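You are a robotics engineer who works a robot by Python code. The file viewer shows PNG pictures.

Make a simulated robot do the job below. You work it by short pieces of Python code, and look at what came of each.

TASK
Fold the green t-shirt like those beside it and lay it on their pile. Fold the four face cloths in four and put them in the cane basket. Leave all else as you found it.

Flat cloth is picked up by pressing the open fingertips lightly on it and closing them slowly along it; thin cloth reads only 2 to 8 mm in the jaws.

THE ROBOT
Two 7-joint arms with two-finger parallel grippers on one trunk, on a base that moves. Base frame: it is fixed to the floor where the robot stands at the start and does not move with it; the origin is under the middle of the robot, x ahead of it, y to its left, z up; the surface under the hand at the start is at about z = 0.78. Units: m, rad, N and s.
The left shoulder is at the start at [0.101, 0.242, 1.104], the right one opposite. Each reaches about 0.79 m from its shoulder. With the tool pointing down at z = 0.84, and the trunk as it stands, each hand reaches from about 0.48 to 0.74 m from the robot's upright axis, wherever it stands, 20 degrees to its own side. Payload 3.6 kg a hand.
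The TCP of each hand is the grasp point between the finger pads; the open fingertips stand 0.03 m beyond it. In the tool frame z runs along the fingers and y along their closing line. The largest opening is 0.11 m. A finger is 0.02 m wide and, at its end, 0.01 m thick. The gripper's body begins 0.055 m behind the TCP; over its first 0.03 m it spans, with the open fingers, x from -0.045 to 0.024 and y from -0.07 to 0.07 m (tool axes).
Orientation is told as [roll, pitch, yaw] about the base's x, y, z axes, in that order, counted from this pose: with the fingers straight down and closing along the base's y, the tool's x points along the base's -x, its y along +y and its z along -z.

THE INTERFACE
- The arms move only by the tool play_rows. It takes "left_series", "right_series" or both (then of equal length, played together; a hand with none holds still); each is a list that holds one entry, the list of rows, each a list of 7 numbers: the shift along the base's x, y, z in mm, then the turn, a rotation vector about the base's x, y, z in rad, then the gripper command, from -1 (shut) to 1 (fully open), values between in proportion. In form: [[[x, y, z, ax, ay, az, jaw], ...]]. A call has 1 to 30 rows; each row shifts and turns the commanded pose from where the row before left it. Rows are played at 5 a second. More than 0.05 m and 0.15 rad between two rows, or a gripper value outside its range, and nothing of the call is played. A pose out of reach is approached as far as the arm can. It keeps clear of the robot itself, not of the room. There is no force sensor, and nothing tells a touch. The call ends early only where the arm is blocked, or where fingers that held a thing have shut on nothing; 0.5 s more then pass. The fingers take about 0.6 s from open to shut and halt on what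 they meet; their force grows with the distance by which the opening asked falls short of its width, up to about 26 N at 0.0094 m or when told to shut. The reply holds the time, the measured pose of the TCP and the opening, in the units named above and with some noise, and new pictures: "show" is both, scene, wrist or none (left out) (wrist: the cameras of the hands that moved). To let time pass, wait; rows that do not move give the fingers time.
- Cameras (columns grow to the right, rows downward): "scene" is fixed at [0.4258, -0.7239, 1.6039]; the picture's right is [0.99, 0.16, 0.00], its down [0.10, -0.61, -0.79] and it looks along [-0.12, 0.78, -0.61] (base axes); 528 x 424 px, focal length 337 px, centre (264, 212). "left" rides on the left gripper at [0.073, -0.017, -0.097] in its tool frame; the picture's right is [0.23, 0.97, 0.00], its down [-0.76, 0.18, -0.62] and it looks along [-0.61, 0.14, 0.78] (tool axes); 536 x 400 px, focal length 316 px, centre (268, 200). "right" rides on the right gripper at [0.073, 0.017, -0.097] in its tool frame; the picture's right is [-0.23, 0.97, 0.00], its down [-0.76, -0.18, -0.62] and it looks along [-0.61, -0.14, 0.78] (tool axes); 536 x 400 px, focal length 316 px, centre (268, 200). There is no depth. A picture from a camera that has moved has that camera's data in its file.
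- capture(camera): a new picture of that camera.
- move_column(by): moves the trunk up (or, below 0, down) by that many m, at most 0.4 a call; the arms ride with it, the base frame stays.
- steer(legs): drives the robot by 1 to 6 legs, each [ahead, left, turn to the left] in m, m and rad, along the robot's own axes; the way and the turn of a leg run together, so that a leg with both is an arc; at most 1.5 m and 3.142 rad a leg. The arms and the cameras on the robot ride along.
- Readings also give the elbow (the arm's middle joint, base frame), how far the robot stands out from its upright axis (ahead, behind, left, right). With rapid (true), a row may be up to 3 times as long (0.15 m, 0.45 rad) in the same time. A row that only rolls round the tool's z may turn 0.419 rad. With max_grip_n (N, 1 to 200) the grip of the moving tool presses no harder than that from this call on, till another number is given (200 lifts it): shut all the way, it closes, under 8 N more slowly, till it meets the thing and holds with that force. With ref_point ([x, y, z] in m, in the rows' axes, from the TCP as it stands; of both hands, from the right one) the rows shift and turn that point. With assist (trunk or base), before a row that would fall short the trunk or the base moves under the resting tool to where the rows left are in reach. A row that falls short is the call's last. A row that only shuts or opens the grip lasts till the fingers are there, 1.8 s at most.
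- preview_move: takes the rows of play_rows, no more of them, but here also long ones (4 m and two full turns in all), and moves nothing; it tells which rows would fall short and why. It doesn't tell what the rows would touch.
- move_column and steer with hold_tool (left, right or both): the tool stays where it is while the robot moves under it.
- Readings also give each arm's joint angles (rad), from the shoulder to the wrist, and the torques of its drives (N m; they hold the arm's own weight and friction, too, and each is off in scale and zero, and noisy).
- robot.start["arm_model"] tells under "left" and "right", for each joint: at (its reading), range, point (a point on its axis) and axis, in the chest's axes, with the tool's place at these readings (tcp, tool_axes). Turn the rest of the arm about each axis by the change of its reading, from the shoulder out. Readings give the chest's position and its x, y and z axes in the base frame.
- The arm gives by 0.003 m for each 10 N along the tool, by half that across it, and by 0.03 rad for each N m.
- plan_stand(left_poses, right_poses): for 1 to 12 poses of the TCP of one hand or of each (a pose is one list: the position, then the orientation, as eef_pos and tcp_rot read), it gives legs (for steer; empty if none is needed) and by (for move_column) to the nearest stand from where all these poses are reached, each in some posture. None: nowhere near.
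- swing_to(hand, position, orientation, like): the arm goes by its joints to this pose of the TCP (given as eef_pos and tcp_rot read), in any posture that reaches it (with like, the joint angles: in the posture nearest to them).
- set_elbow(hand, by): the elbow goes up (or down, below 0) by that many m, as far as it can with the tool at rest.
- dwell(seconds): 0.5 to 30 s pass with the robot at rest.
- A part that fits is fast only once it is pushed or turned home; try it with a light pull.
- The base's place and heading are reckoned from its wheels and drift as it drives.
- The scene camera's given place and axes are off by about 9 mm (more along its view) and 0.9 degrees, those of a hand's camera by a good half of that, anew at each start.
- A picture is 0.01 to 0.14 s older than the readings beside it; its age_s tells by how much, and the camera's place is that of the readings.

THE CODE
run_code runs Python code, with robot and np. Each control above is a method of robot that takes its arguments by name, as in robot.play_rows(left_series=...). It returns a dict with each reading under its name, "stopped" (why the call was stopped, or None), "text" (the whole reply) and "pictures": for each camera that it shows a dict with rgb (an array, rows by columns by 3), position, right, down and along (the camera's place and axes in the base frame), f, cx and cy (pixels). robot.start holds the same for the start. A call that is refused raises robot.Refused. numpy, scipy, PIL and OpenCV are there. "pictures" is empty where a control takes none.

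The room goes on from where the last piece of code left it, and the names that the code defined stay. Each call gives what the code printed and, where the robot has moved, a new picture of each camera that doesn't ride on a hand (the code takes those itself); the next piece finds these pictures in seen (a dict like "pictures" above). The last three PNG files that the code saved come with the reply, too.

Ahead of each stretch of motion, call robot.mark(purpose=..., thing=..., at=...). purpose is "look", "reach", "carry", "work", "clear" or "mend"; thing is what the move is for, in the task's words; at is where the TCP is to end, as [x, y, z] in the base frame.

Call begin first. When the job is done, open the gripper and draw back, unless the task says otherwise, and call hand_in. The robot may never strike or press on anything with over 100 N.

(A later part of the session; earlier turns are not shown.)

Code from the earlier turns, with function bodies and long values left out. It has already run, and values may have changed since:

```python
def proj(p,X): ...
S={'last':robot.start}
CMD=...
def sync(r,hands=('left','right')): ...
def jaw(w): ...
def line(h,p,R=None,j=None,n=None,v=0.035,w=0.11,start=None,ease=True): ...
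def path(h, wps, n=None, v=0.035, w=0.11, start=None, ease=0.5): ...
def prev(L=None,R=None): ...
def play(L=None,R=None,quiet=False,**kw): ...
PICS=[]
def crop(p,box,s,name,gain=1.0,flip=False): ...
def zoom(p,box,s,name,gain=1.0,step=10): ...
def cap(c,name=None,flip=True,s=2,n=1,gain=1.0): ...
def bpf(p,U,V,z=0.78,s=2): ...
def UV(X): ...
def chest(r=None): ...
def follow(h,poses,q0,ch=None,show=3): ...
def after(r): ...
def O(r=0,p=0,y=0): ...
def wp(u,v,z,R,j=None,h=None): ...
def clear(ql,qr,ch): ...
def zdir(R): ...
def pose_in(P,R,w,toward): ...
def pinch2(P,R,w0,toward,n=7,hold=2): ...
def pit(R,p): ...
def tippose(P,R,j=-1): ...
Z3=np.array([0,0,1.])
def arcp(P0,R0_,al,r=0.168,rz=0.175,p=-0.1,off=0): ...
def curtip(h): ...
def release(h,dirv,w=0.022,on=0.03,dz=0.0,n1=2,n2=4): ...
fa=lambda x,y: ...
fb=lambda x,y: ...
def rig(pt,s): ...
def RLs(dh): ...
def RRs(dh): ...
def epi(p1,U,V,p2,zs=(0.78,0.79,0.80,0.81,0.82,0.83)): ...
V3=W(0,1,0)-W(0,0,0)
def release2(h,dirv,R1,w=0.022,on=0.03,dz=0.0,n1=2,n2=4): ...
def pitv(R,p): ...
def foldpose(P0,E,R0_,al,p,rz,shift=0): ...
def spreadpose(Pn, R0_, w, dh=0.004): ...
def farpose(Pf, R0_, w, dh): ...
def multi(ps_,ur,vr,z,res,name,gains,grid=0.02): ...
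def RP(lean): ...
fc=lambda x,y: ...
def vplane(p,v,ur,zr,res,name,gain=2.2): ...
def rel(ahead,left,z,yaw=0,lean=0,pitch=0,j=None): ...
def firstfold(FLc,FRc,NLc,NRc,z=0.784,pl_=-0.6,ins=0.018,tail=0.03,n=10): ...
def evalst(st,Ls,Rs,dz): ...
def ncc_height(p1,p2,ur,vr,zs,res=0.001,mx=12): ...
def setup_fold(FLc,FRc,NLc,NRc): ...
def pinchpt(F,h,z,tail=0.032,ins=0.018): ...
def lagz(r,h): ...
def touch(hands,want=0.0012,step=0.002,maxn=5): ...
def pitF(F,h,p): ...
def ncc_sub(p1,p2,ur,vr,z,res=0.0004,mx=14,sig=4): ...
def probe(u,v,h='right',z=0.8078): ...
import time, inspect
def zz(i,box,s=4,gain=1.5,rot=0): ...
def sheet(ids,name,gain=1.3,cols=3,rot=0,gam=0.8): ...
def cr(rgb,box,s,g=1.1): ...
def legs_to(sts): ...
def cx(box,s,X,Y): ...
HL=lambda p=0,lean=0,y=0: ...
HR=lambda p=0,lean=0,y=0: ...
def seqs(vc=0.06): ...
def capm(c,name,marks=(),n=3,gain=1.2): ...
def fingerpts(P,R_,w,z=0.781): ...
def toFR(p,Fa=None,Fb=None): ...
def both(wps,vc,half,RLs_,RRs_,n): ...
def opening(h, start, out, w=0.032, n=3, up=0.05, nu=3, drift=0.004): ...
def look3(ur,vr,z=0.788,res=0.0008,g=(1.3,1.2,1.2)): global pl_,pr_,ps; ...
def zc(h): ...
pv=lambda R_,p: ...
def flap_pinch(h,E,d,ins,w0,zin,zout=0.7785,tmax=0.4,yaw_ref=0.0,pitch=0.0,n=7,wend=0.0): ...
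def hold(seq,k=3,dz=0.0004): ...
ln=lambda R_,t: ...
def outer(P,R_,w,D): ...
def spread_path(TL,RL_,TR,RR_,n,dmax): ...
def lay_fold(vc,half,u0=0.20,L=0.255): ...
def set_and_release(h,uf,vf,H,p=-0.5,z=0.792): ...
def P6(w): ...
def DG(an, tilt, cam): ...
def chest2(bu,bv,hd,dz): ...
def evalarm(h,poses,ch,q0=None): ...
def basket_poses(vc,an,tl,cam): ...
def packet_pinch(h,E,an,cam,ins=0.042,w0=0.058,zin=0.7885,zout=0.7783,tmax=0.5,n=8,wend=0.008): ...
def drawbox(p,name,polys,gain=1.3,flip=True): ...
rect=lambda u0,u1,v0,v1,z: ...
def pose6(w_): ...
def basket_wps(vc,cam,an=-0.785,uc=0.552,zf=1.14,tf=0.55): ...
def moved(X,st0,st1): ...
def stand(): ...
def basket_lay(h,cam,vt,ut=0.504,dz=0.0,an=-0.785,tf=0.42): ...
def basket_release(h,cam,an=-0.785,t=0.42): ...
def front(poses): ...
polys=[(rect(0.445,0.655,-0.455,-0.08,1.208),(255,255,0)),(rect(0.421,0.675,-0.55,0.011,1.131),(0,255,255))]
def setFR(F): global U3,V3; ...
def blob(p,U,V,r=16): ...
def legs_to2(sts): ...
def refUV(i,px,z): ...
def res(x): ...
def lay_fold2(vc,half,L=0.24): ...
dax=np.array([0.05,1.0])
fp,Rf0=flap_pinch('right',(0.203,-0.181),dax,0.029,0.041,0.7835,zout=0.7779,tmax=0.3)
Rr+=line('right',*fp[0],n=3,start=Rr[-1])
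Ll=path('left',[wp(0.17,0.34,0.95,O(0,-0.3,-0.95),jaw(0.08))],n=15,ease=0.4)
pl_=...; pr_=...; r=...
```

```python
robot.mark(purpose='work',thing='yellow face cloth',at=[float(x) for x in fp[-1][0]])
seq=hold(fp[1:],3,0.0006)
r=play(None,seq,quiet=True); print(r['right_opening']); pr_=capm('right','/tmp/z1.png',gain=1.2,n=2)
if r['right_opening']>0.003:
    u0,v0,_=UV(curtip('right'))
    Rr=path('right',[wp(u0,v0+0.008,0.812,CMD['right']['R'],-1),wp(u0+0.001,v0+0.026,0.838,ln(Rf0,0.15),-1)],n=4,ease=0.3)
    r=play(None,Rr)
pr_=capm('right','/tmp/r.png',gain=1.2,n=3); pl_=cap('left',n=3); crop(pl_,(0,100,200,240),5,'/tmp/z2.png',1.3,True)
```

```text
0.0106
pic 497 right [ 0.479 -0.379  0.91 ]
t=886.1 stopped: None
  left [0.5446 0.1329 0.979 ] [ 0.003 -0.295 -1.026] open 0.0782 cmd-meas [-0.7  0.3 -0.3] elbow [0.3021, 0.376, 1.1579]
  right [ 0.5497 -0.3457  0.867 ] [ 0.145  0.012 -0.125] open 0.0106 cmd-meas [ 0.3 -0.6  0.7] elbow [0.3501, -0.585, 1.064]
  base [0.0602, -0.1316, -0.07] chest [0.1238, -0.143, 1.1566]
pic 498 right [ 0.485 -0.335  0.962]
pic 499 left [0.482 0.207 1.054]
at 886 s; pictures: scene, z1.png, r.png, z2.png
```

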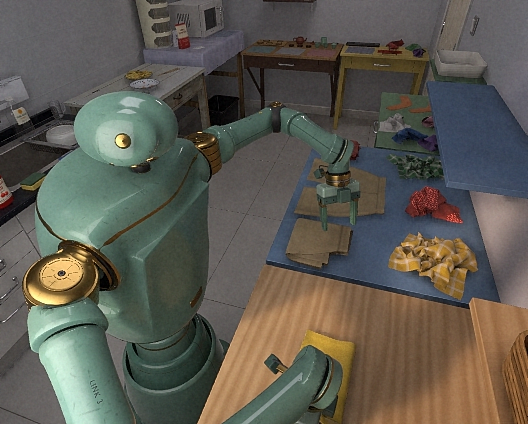

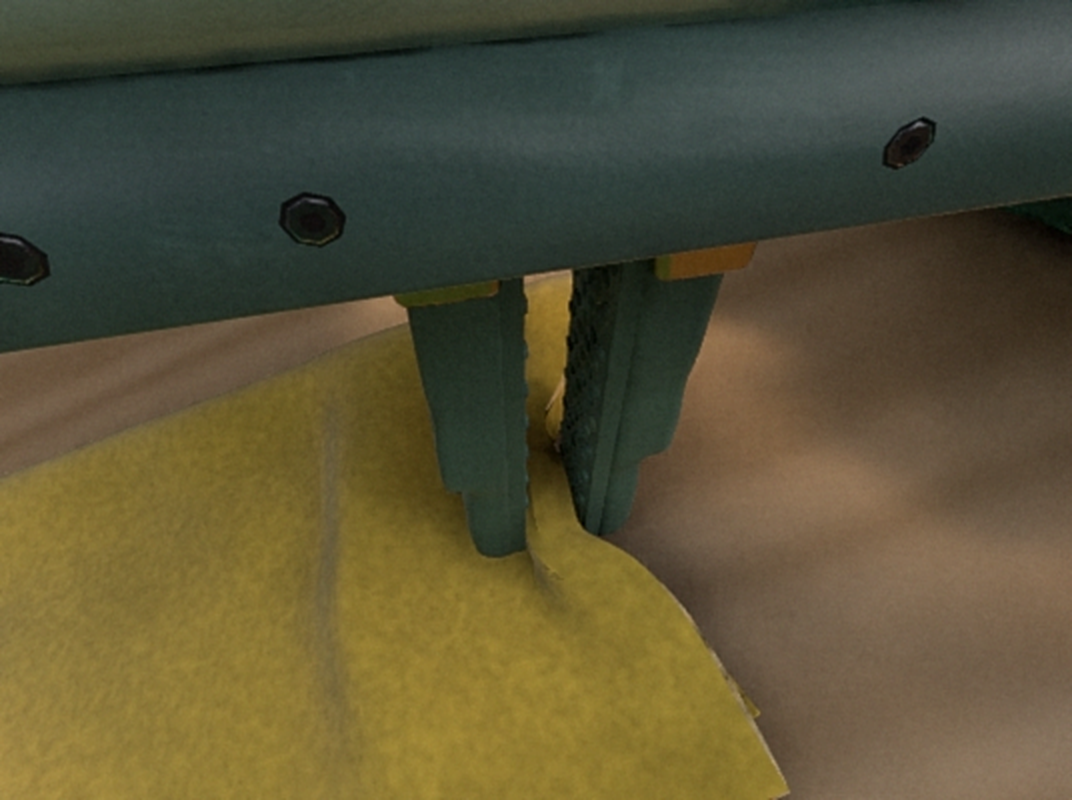

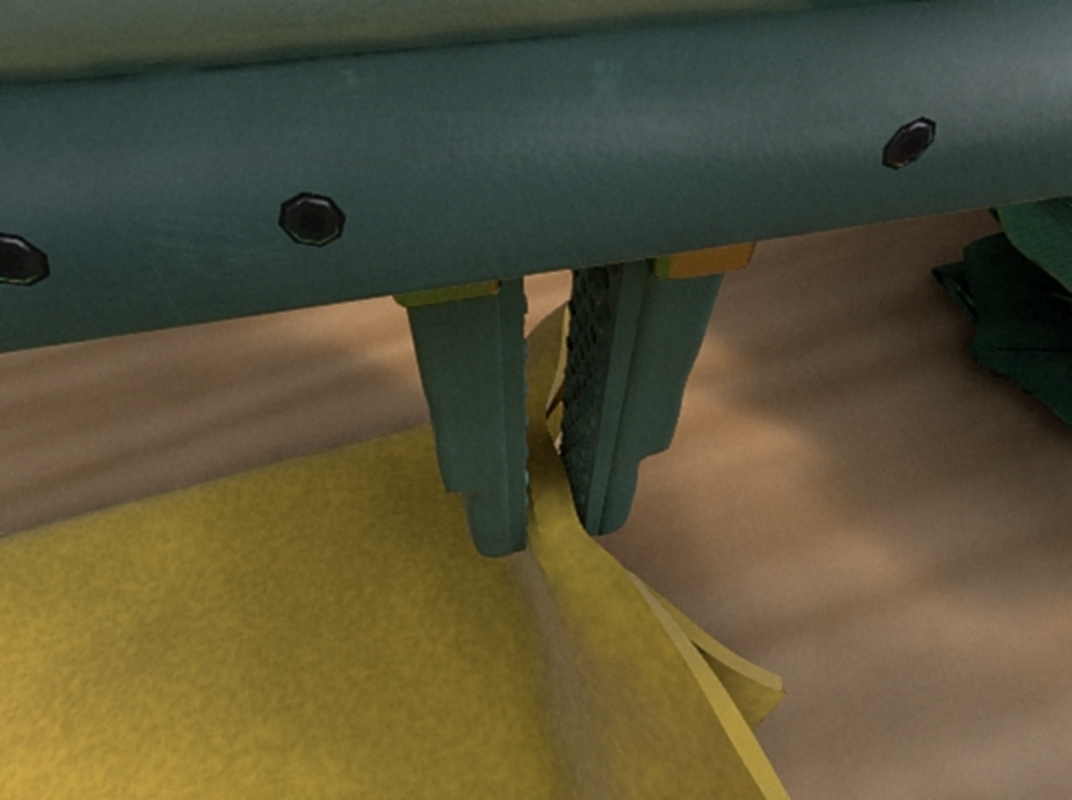

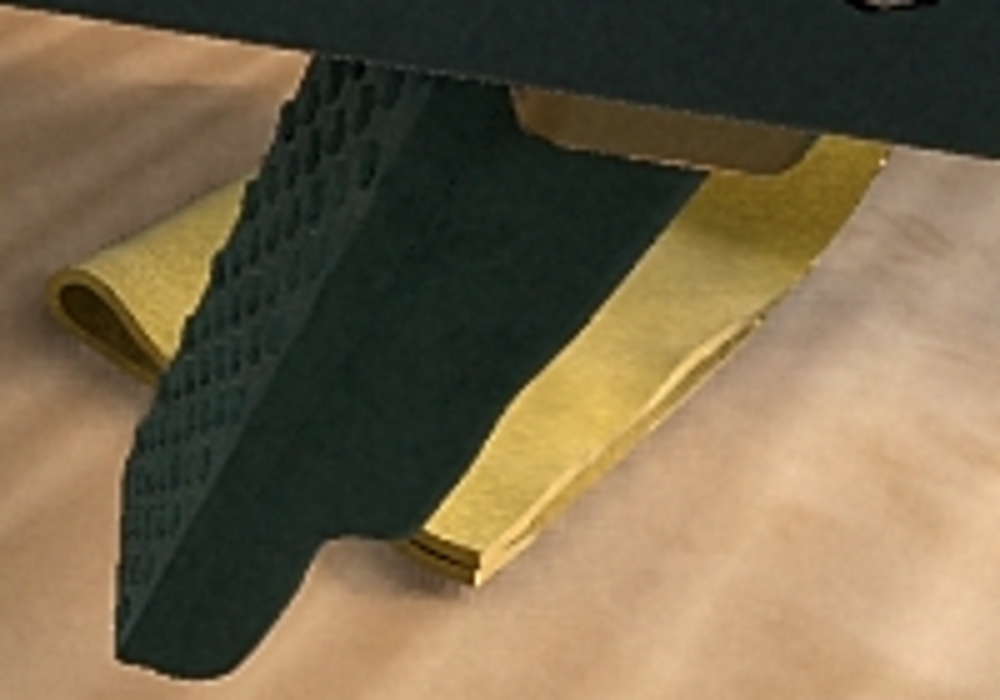

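```python
sync(S['last'])
Rr=path('right',[wp(0.207,-0.088,0.862,Rf0,-1),wp(0.209,-0.044,0.871,ln(Rf0,-0.12),-1),wp(0.211,0.007,0.858,ln(Rf0,-0.27),-1),wp(0.212,0.048,0.825,ln(Rf0,-0.42),-1)],n=10,ease=0.3)
r=prev(None,Rr+[wp(0.213,0.064,0.80,ln(Rf0,-0.5),-1,'right')])
if 'every row' in r['text']:
    robot.mark(purpose='work',thing='yellow face cloth',at=[float(x) for x in Rr[-1][0]])
    r=play(None,Rr)
    look3((0.10,0.32),(-0.12,0.16),z=0.784,res=0.0006,g=(1.3,1.2,1.1))
```

```text
every row is in reach
t=888.7 stopped: None
  left [0.5446 0.1329 0.979 ] [ 0.003 -0.295 -1.026] open 0.0782 cmd-meas [0. 0. 0.] elbow [0.3021, 0.376, 1.1579]
  right [ 0.57   -0.1578  0.853 ] [-0.424 -0.018 -0.11 ] open 0.0106 cmd-meas [ 0.3  1.3 -0.6] elbow [0.4251, -0.3191, 1.0909]
  base [0.0602, -0.1316, -0.07] chest [0.1237, -0.1434, 1.1562]
pic 500 left [0.482 0.207 1.053]
pic 501 right [ 0.509 -0.097  0.929]
pic 502 scene [ 0.426 -0.719  1.598]
at 889 s; pictures: scene, l.png, r.png, z1.png
```

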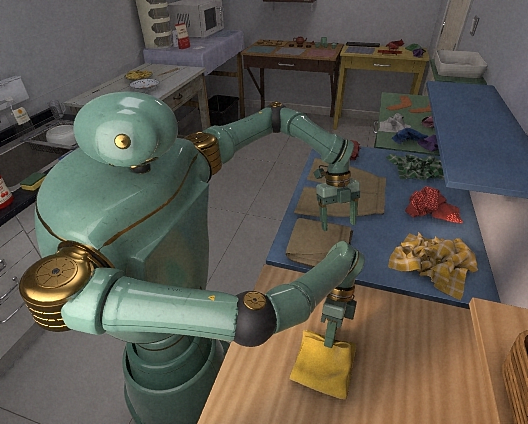

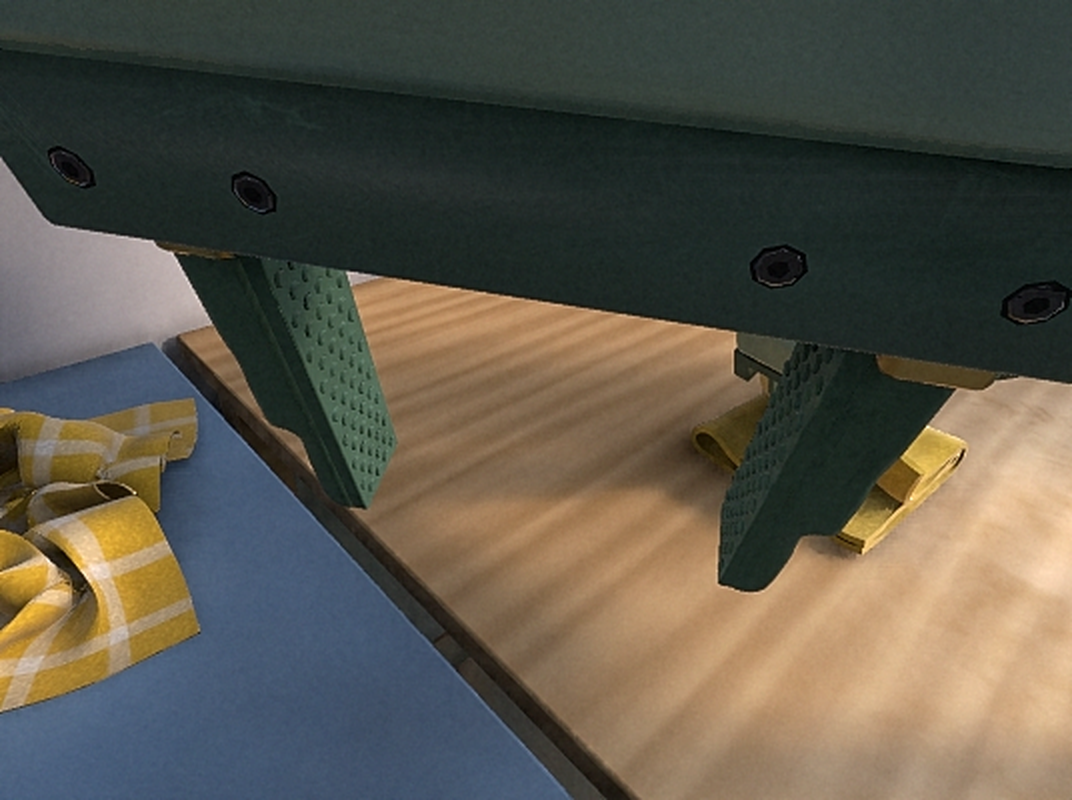

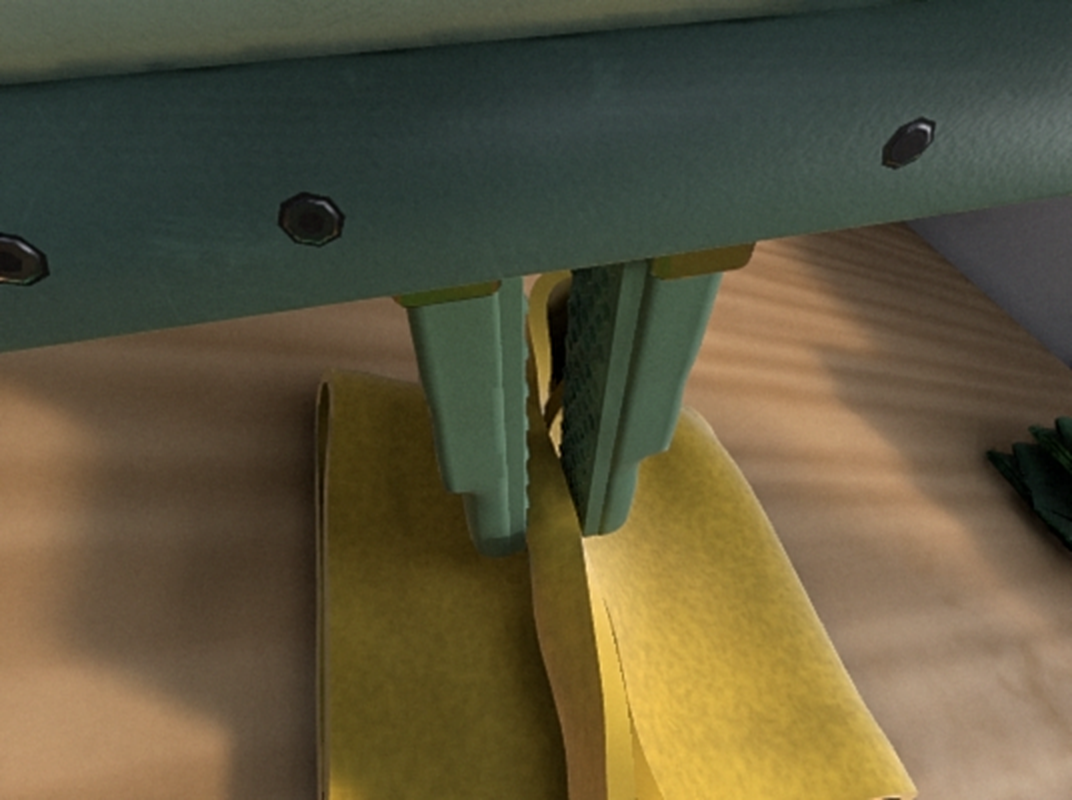

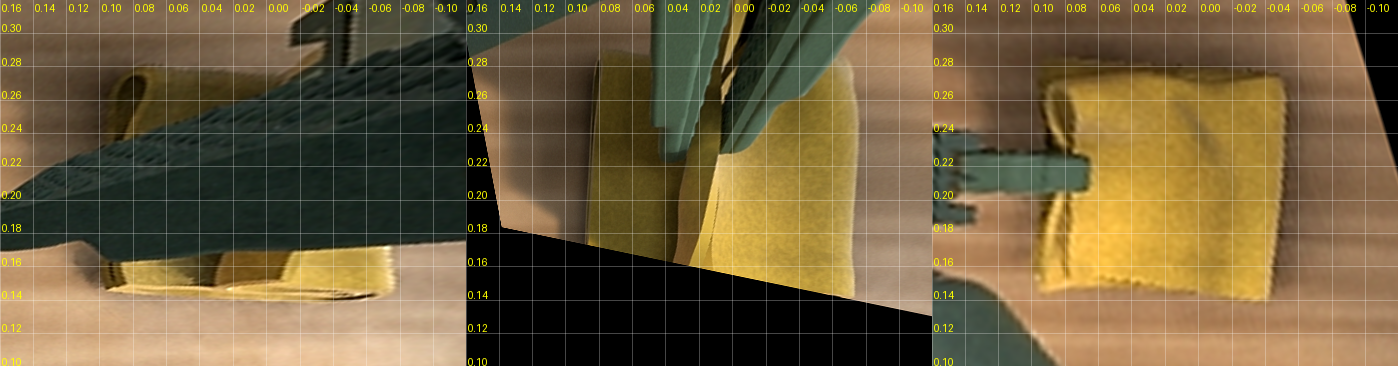

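```python
sync(S['last'])
Re=ln(Rf0,-0.5)
Rr=path('right',[wp(0.214,0.059,0.812,Re,-1),wp(0.215,0.064,0.80,Re,-1,'right')],n=3,ease=0.3)
p,R_,j=Rr[-1]; P=p+0.03*zdir(R_)-V3*0.005
Rr+=[pose_in(P+Z3*0.003,ln(Rf0,-0.48),0.02,-V3),pose_in(P+Z3*0.007,ln(Rf0,-0.42),0.031,-V3),pose_in(P+Z3*0.007+V3*0.004,ln(Rf0,-0.35),0.038,-V3),pose_in(P+Z3*0.005+V3*0.017,ln(Rf0,-0.28),0.038,-V3),pose_in(P+Z3*0.008+V3*0.032,ln(Rf0,-0.2),0.035,-V3)]
Rr+=path('right',[wp(0.20,0.108,0.845,ln(Rf0,-0.15),jaw(0.042)),wp(0.165,0.088,0.885,DG(-1.33,0.15,-1),jaw(0.052))],n=5,start=Rr[-1])
r=prev(None,Rr)
ch=chest(); b_=follow('right',Rr,S['last']['right_joint angles'],ch,show=0); print(np.round([clear(S['last']['left_joint angles'],y[0],ch)[0] for y in b_],2))
if 'every row' in r['text']:
    robot.mark(purpose='work',thing='yellow face cloth',at=[float(x) for x in Rr[2][0]])
    r=play(None,Rr[:3],quiet=True)
    pr_=capm('right','/tmp/r.png',gain=1.3); ps=toFR(cap('scene',n=2)); zoom(ps,(280,320,370,405),10,'/tmp/z2.png',1.2)
```

```text
every row is in reach
[0.11 0.1  0.1  0.1  0.1  0.11 0.11 0.11 0.11 0.11 0.11 0.12 0.12]
pic 503 right [ 0.515 -0.072  0.9  ]
pic 504 scene [ 0.426 -0.719  1.598]
at 890 s; pictures: scene, r.png, z2.png
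```

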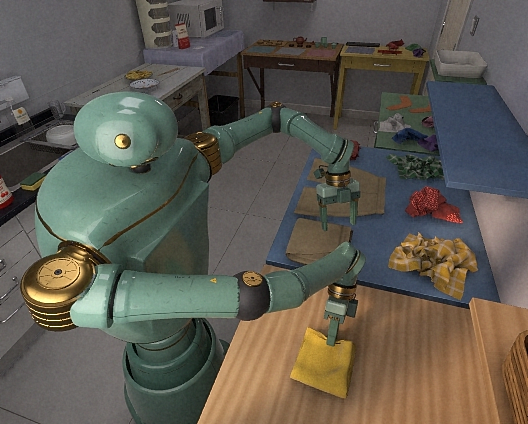

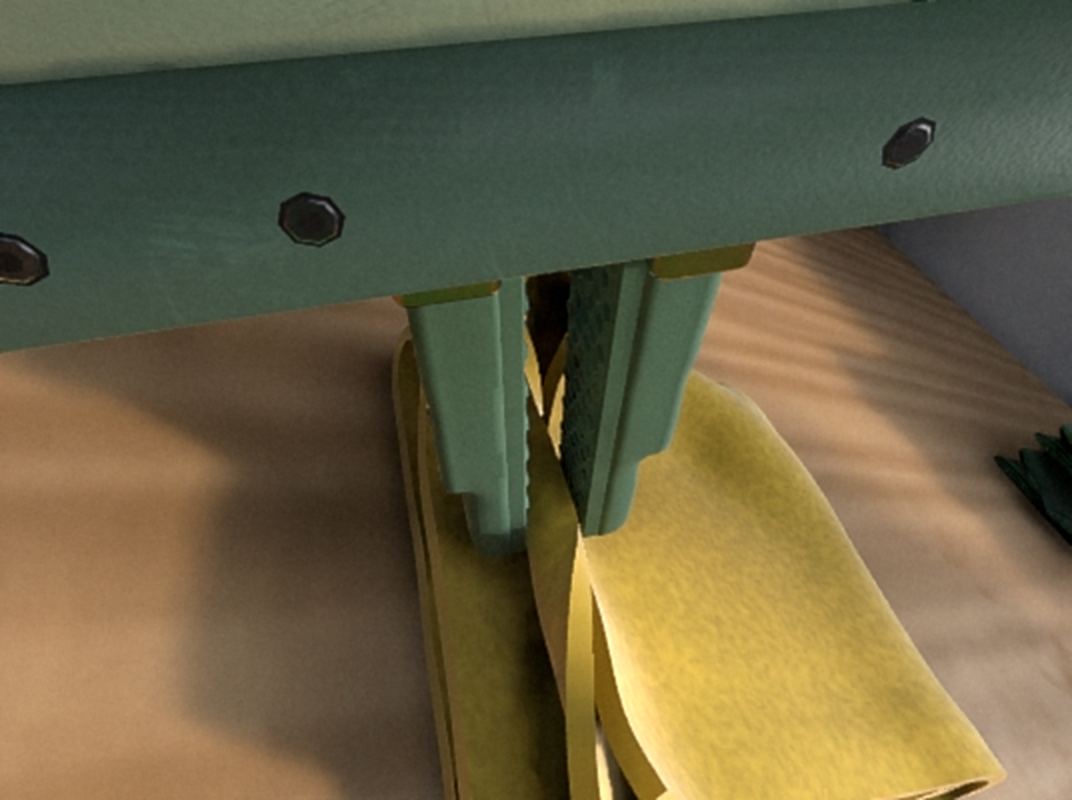

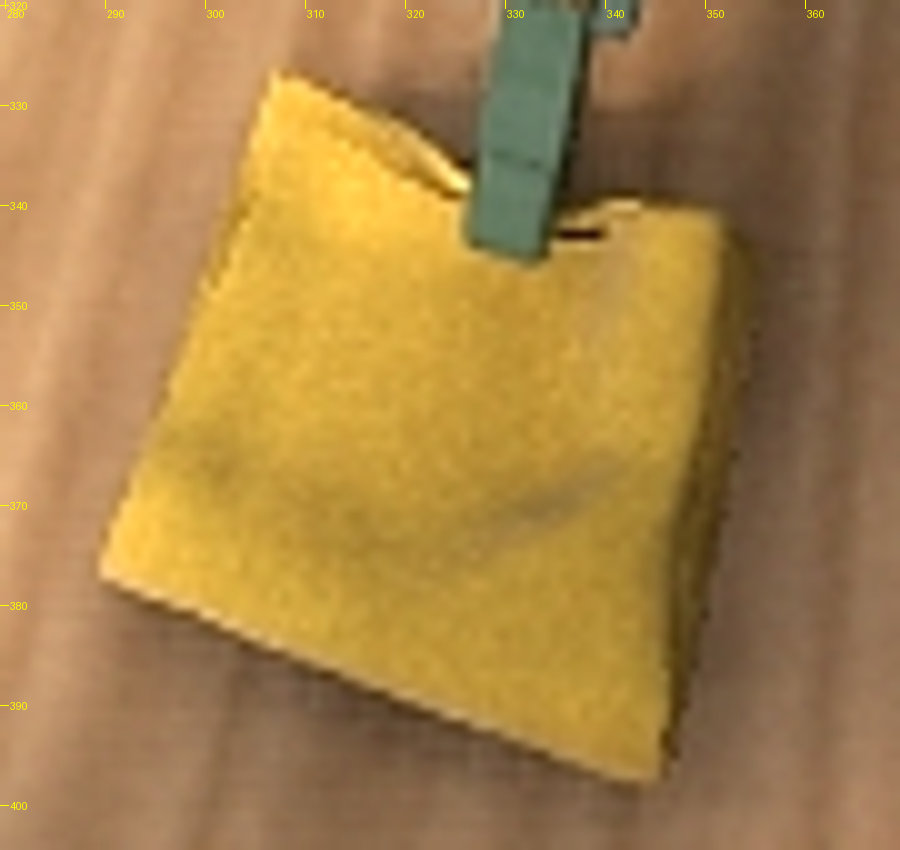

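```python
robot.mark(purpose='clear',thing='yellow face cloth',at=[float(x) for x in Rr[-1][0]])
r=play(None,Rr[3:])
look3((0.10,0.32),(-0.12,0.16),z=0.794,res=0.0006,g=(1.3,1.2,1.1))
```

```text
t=892.6 stopped: None
  left [0.5445 0.1331 0.9789] [ 0.003 -0.295 -1.024] open 0.0782 cmd-meas [ 0.1 -0.2  0.1] elbow [0.3021, 0.376, 1.1579]
  right [ 0.5249 -0.1205  0.9142] [-0.147  0.002  0.162] open 0.0529 cmd-meas [-0.2 -0.5  0.5] elbow [0.4359, -0.3701, 1.1191]
  base [0.0602, -0.1316, -0.07] chest [0.1237, -0.1433, 1.1562]
pic 505 left [0.482 0.207 1.053]
pic 506 right [ 0.455 -0.101  1.003]
pic 507 scene [ 0.426 -0.719  1.598]
at 893 s; pictures: scene, l.png, r.png, z1.png
```

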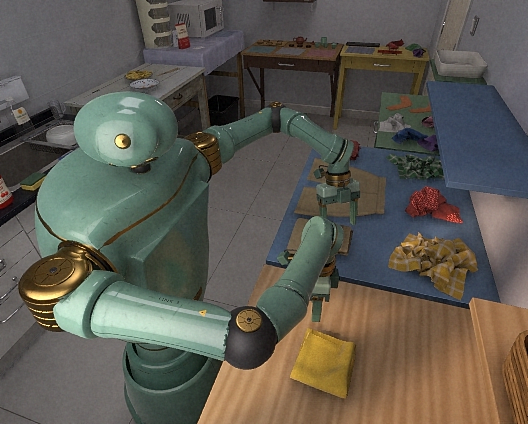

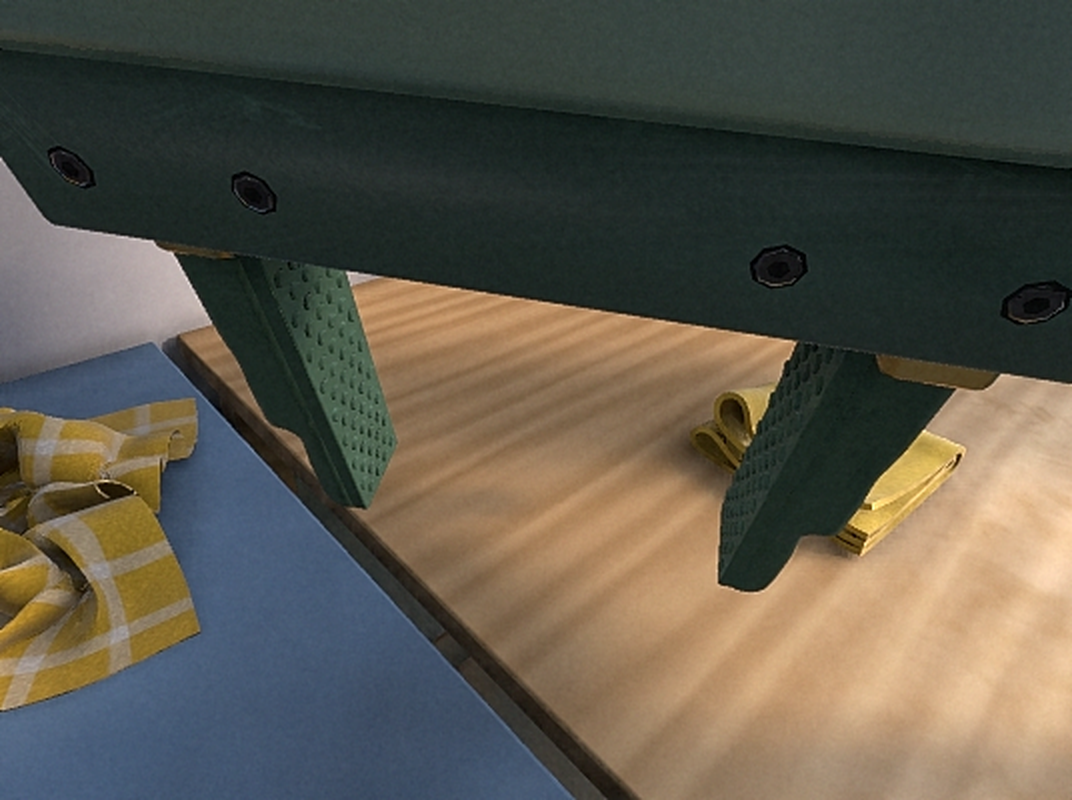

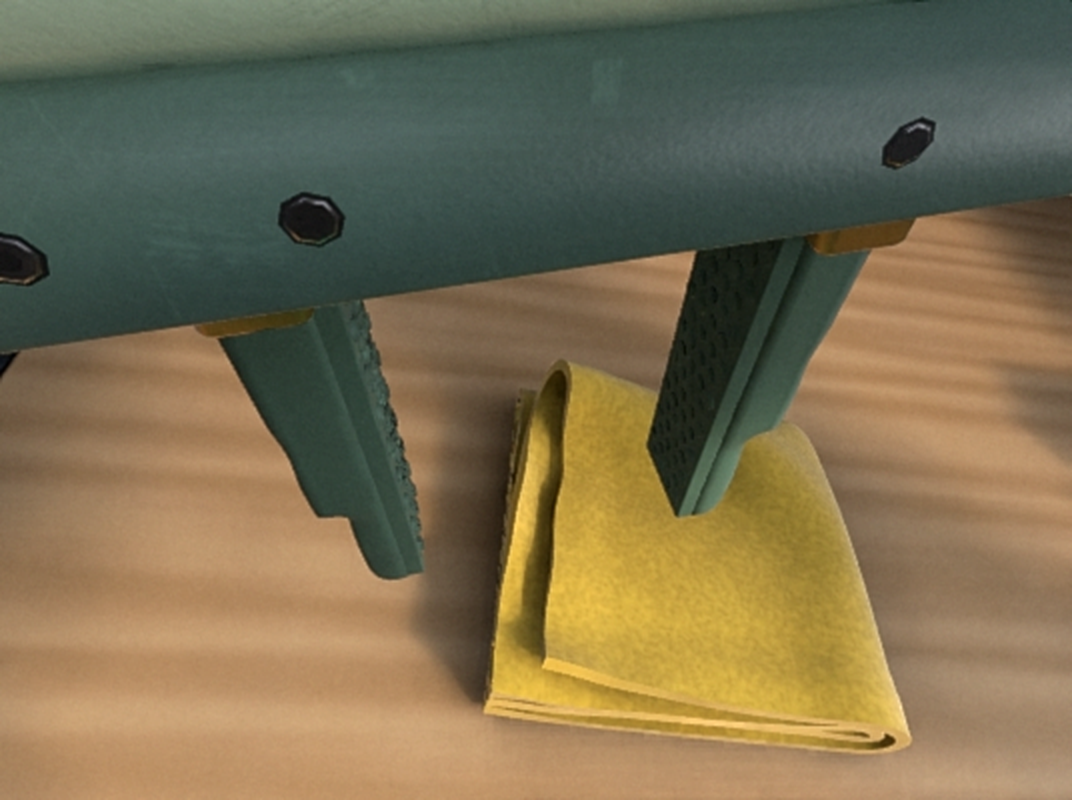

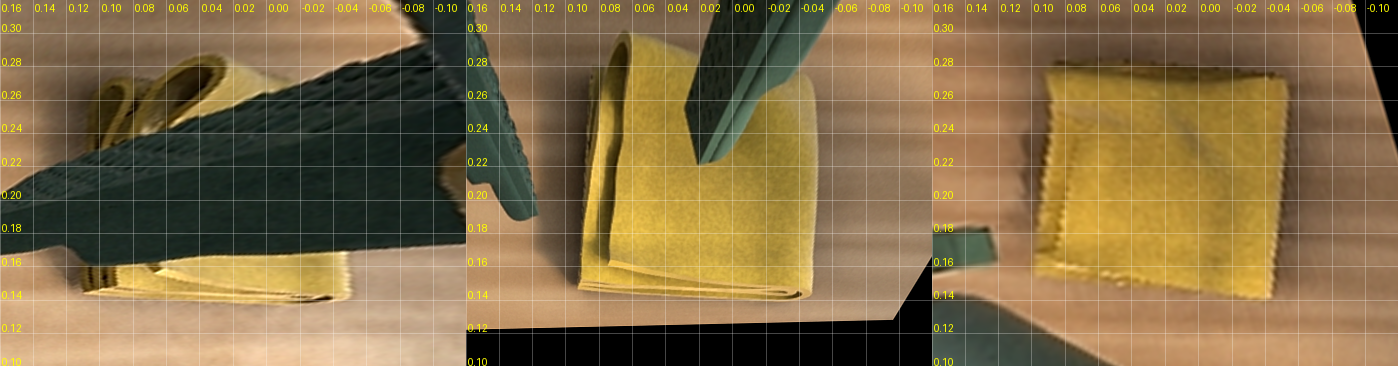

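```python
sync(S['last'])
print(UV(bpf(pr_,485,714,0.792)).round(4),UV(bpf(pr_,543,667,0.80)).round(4))
anY=-0.84
fpR=packet_pinch('right',(0.148,0.091),anY,-1,ins=0.051,w0=0.066,zin=0.790,zout=0.7778)
Rr=path('right',[(fpR[0][0]+Z3*0.03,fpR[0][1],fpR[0][2])],n=7,ease=0.3); Rr+=line('right',*fpR[0],n=4,start=Rr[-1])
r=prev(None,Rr+fpR)
ch=chest(); b_=follow('right',Rr+fpR,S['last']['right_joint angles'],ch,show=0)
cl=np.round([clear(S['last']['left_joint angles'],y[0],ch) for y in b_],2).T; print(cl.min(1))
if 'every row' in r['text'] and cl.min()>0.05:
    robot.mark(purpose='reach',thing='folded yellow face cloth',at=[float(x) for x in Rr[-1][0]])
    r=play(None,Rr,max_grip_n=10)
    pr_=capm('right','/tmp/r.png',gain=1.2)
```

```text
[0.1467 0.0924 0.792 ] [0.159  0.0754 0.8   ]
every row is in reach
[0.11 0.15]
t=895.1 stopped: None
  left [0.5443 0.1331 0.9791] [ 0.003 -0.295 -1.026] open 0.0782 cmd-meas [ 0.2  0.  -0.2] elbow [0.3021, 0.376, 1.1579]
  right [ 0.5167 -0.1312  0.8176] [-0.185 -0.002  0.661] open 0.0667 cmd-meas [-0.1 -0.3 -1.9] elbow [0.418, -0.3799, 1.0439]
  base [0.0603, -0.1316, -0.07] chest [0.1234, -0.1433, 1.1563]
pic 508 right [ 0.444 -0.145  0.906]
at 895 s; pictures: scene, r.png
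```

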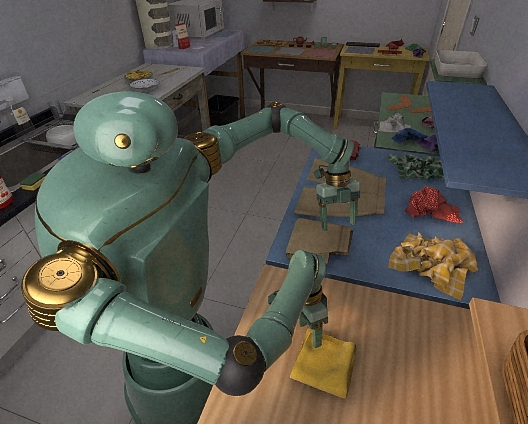

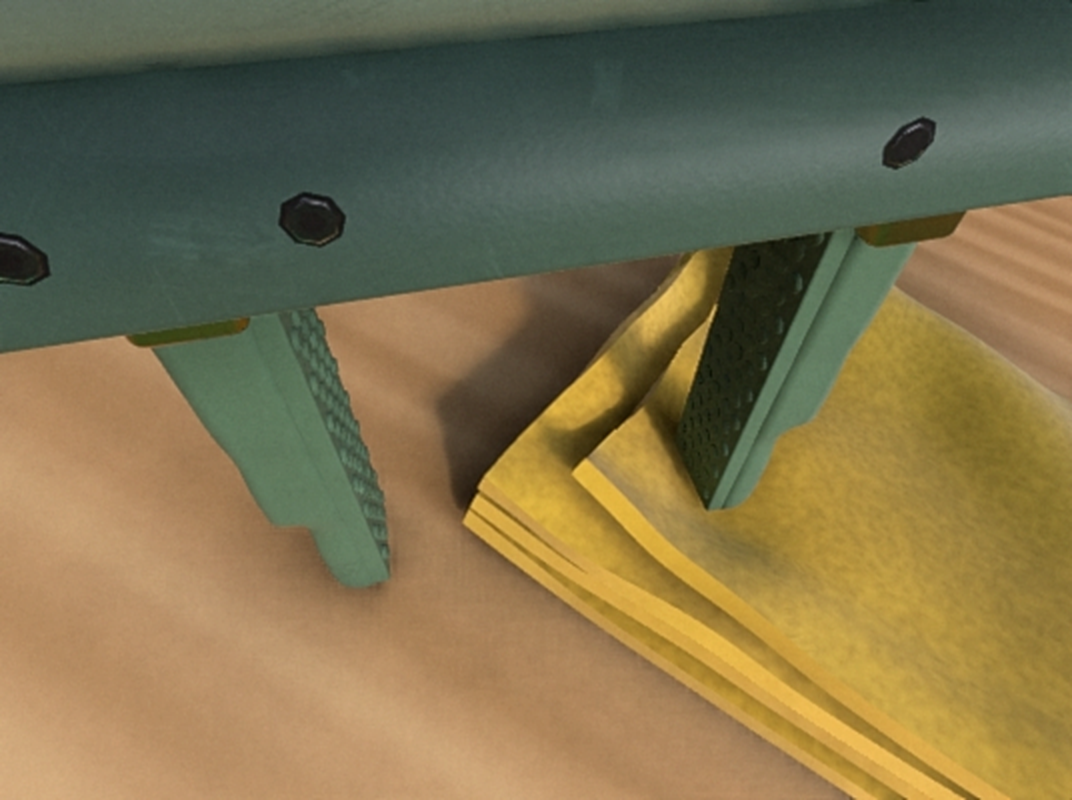

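```python
r=play(None,hold(fpR[1:],4,0.0006)); pr_=capm('right','/tmp/z1.png',gain=1.2,n=2)
if r['right_opening']>0.008:
    sync(S['last']); uR,vR,_=UV(curtip('right'))
    Rr=path('right',[wp(uR+0.012,vR-0.012,0.845,DG(anY,0.6,-1),-1)],n=5,ease=0.5)
    robot.mark(purpose='carry',thing='folded yellow face cloth',at=list(map(float,basket_lay('right',-1,-0.142,dz=0.02)[-1][0])))
    r=play(None,Rr)
    pr_=capm('right','/tmp/r.png',gain=1.2); pl_=cap('left',n=3); crop(pl_,(10,80,220,240),5,'/tmp/z2.png',1.5,True)
```

```text
t=898.2 stopped: None
  left [0.5444 0.1332 0.9791] [ 0.003 -0.295 -1.024] open 0.0782 cmd-meas [ 0.1 -0.1 -0.2] elbow [0.3021, 0.376, 1.1579]
  right [ 0.5287 -0.1474  0.8205] [-0.503  0.     0.663] open 0.0146 cmd-meas [ 0.2  0.  -0.4] elbow [0.4231, -0.3511, 1.0622]
  base [0.0602, -0.1316, -0.07] chest [0.1236, -0.1433, 1.1562]
pic 509 right [ 0.441 -0.141  0.893]
t=899.7 stopped: None
  left [0.5446 0.1332 0.9789] [ 0.003 -0.295 -1.024] open 0.0782 cmd-meas [-0.2  0.   0.2] elbow [0.302, 0.376, 1.1569]
  right [ 0.5382 -0.1576  0.8693] [-0.597  0.     0.658] open 0.0097 cmd-meas [ 0.1 -0.6  0.5] elbow [0.432, -0.351, 1.0981]
  base [0.0602, -0.1316, -0.07] chest [0.124, -0.1431, 1.1557]
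pic 510 right [ 0.446 -0.146  0.937]
pic 511 left [0.482 0.208 1.053]
at 900 s; pictures: scene, z1.png, r.png, z2.png
```

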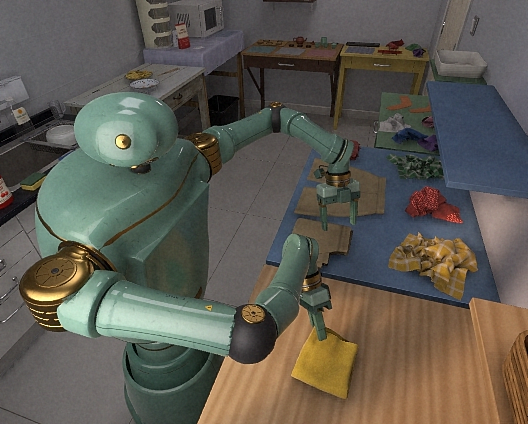

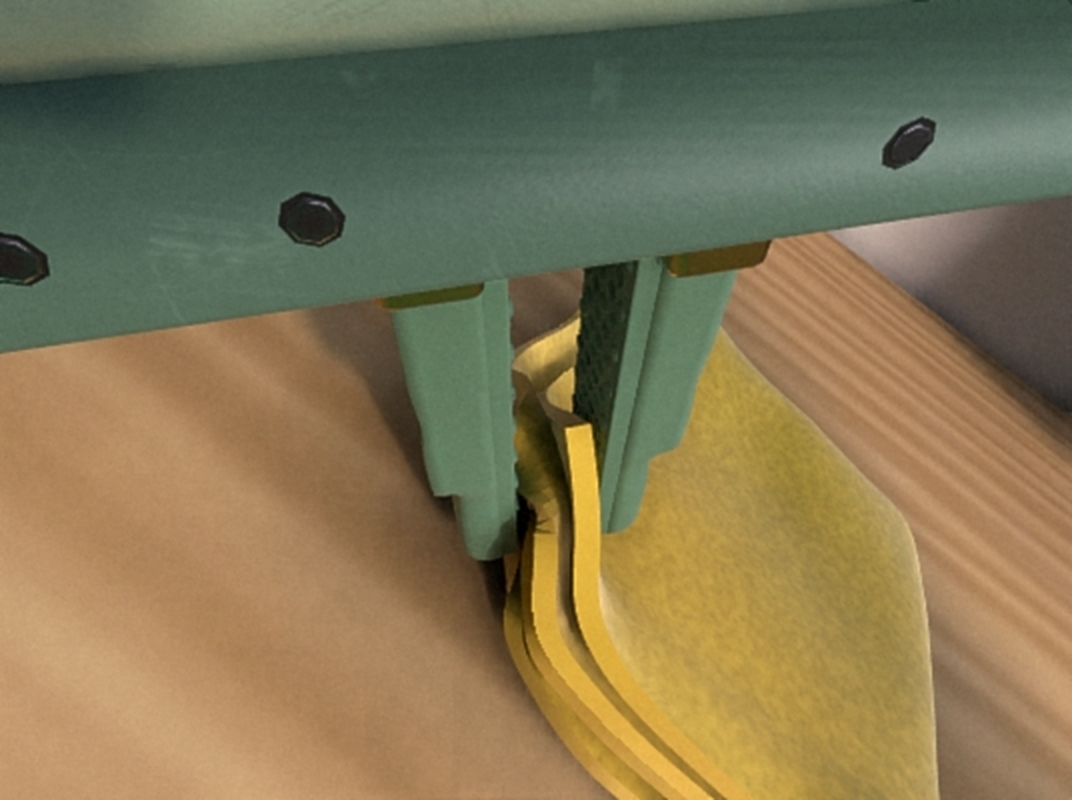

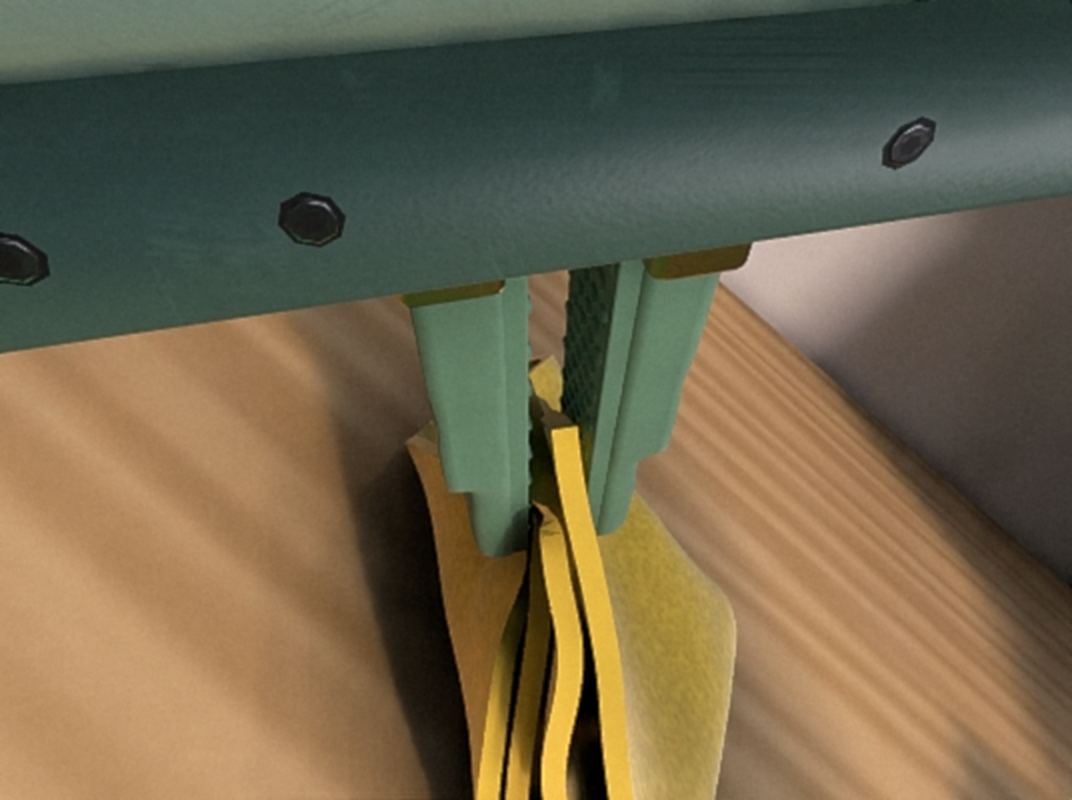

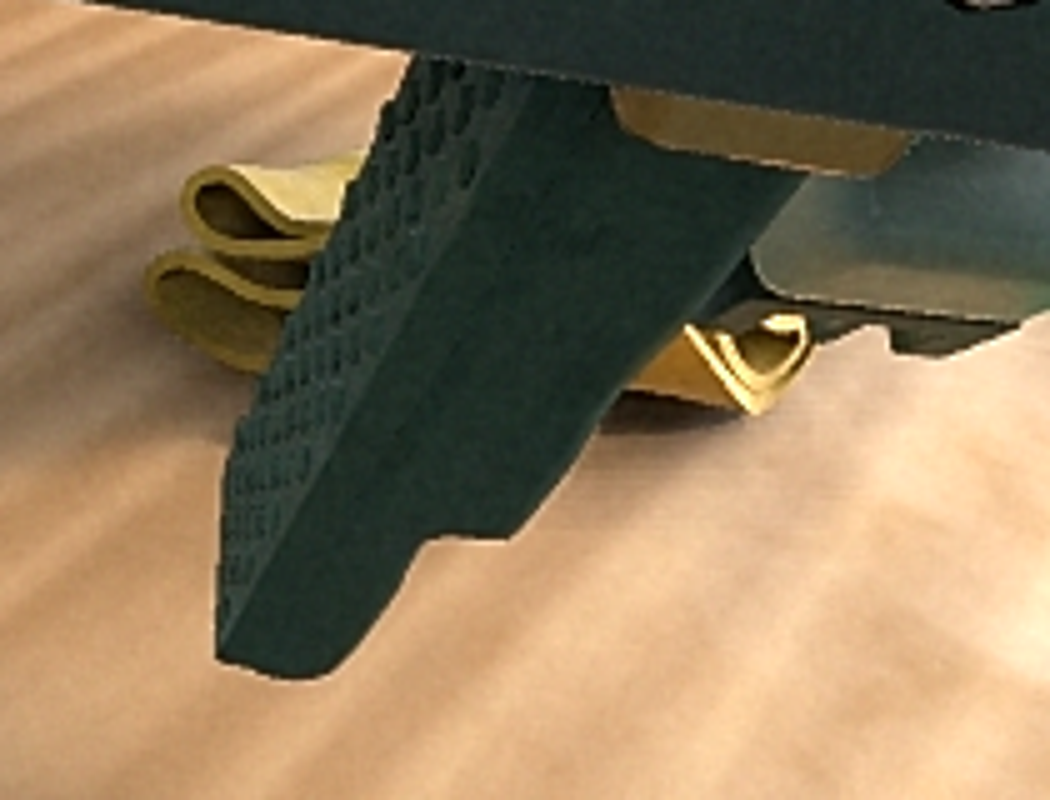

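```python
sync(S['last'])
Rr=path('right',[wp(uR+0.045,vR-0.05,0.94,DG(anY,0.75,-1),-1),wp(0.265,-0.08,1.09,DG(anY,0.9,-1),-1),wp(0.28,-0.13,1.26,DG(-0.92,1.0,-1),-1)],n=16,ease=0.6)
r=prev(None,Rr)
if 'every row' in r['text']:
    r=play(None,Rr)
    pr_=capm('right','/tmp/r.png',gain=1.2,n=1); ps=toFR(capm('scene','/tmp/s.png',n=1))
    st1=(-0.195,0.04,0.2)
    for h in ('left','right'): print(h,moved(curtip(h),stand(),st1))
```

```text
every row is in reach
t=903.4 stopped: None
  left [0.5446 0.1331 0.9788] [ 0.003 -0.293 -1.026] open 0.0782 cmd-meas [0.  0.1 0.1] elbow [0.302, 0.376, 1.1569]
  right [ 0.6112 -0.33    1.2767] [-1.    0.    0.58] open 0.0095 cmd-meas [-0.6  0.  -0.5] elbow [0.35, -0.4289, 1.3661]
  base [0.0602, -0.1316, -0.07] chest [0.1241, -0.1433, 1.1551]
pic 512 right [ 0.508 -0.294  1.313]
pic 513 scene [ 0.426 -0.719  1.598]
left [0.2076 0.4185 0.9502]
right [ 0.4073 -0.021   1.26  ]
at 904 s; pictures: scene, r.png, s.png
```

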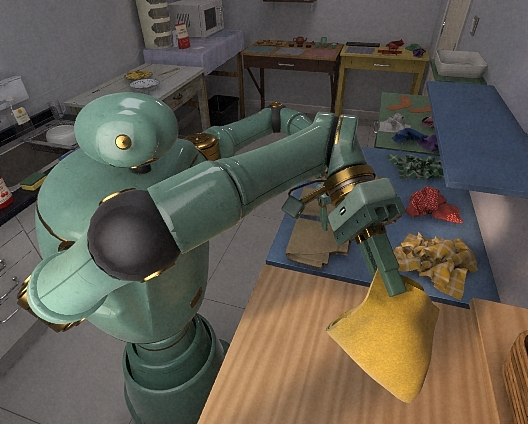

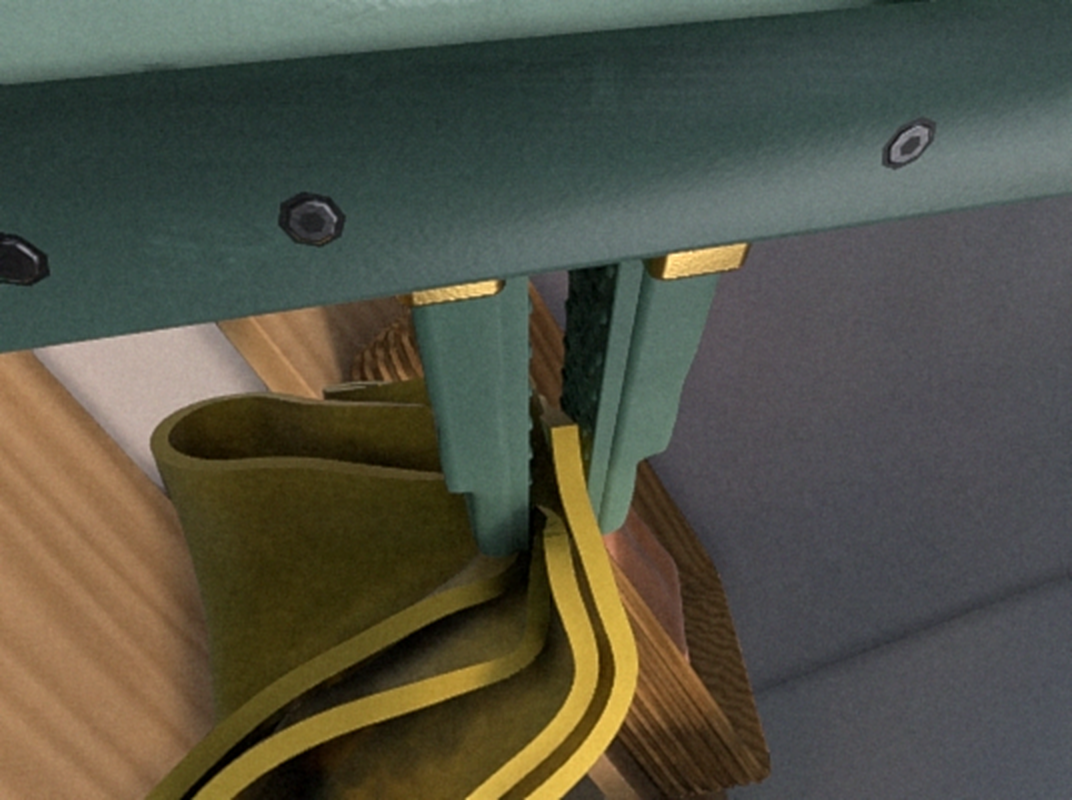

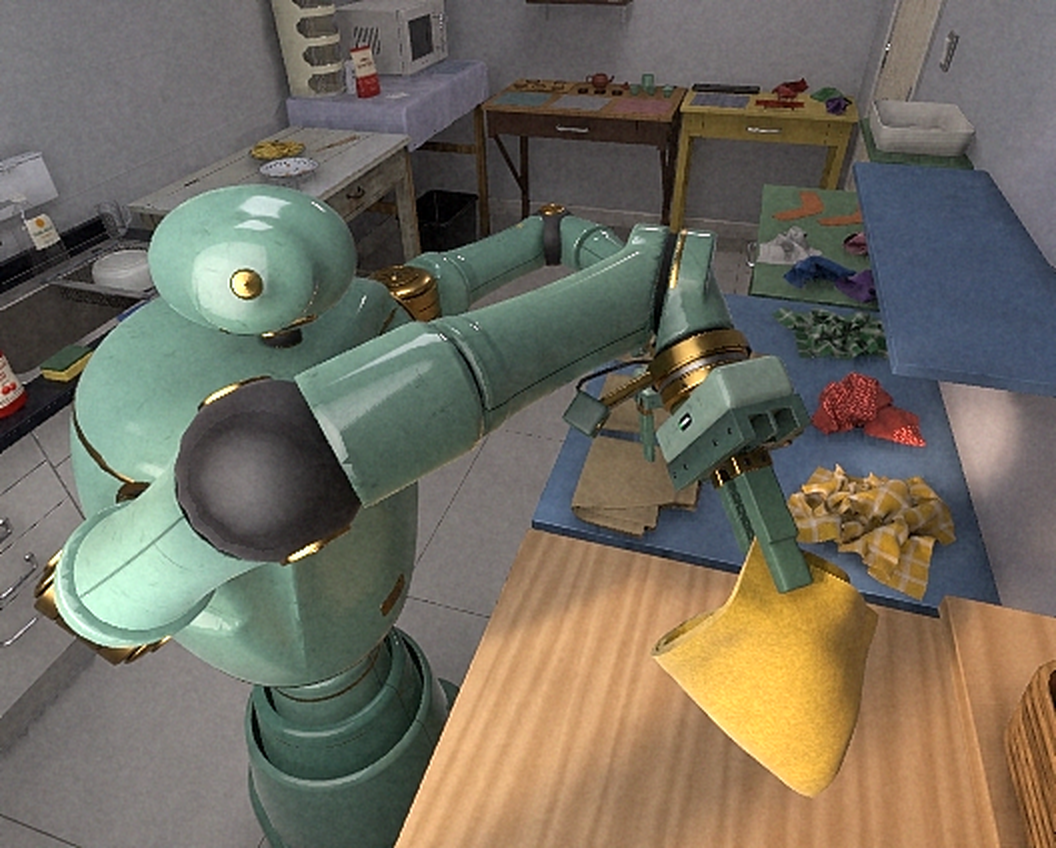

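```python
r=robot.move_column(by=0.15); S['last']=r; after(r)
print(UV(curtip('right')))
assert not r['stopped'] and curtip('right')[2]>1.39
r=robot.steer(legs=legs_to2([st1])); S['last']=r; after(r); print(stand())
for h in ('left','right'): print(h,UV(curtip(h)))
time.sleep(1)
pr_=capm('right','/tmp/r.png',n=1); drawbox(pr_,'/tmp/r.png',polys); pl_=capm('left','/tmp/l.png',n=1); drawbox(pl_,'/tmp/l.png',polys); ps=toFR(capm('scene','/tmp/s.png',[curtip('right')],n=1)); print(proj(ps,curtip('right'))[0]*2)
```

```text
t=907.9 stopped: None
  left [0.5451 0.1329 1.1273] [ 0.003 -0.293 -1.026] open 0.0782 cmd-meas [0. 0. 0.] elbow [0.2909, 0.36, 1.274]
  right [ 0.6117 -0.3301  1.4243] [-1.002 -0.001  0.578] open 0.0095 cmd-meas [0. 0. 0.] elbow [0.3089, -0.391, 1.5229]
  base [0.0603, -0.1316, -0.07] chest [0.0831, -0.14, 1.306]
[ 0.2811 -0.1301  1.4081]
t=910.1 stopped: None
  left [0.5839 0.2095 1.1289] [ 0.005 -0.293 -0.824] open 0.0782 cmd-meas [0. 0. 0.] elbow [0.2913, 0.3809, 1.275]
  right [ 0.7422 -0.2313  1.4261] [-1.004 -0.004  0.778] open 0.0095 cmd-meas [0. 0. 0.] elbow [0.4589, -0.3513, 1.5232]
  base [0.1621, -0.1557, 0.133] chest [0.1863, -0.1512, 1.3062]
(np.float64(-0.19518679380336734), np.float64(0.031634986635768254), 0.20499060576979158)
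left [0.2057 0.4204 1.1002]
right [ 0.4079 -0.0187  1.41  ]
pic 514 right [ 0.635 -0.215  1.462]
pic 515 left [0.509 0.27  1.203]
pic 516 scene [ 0.426 -0.719  1.598]
[1109.7838  319.5499]
at 913 s; pictures: scene, r.png, l.png, s.png
```

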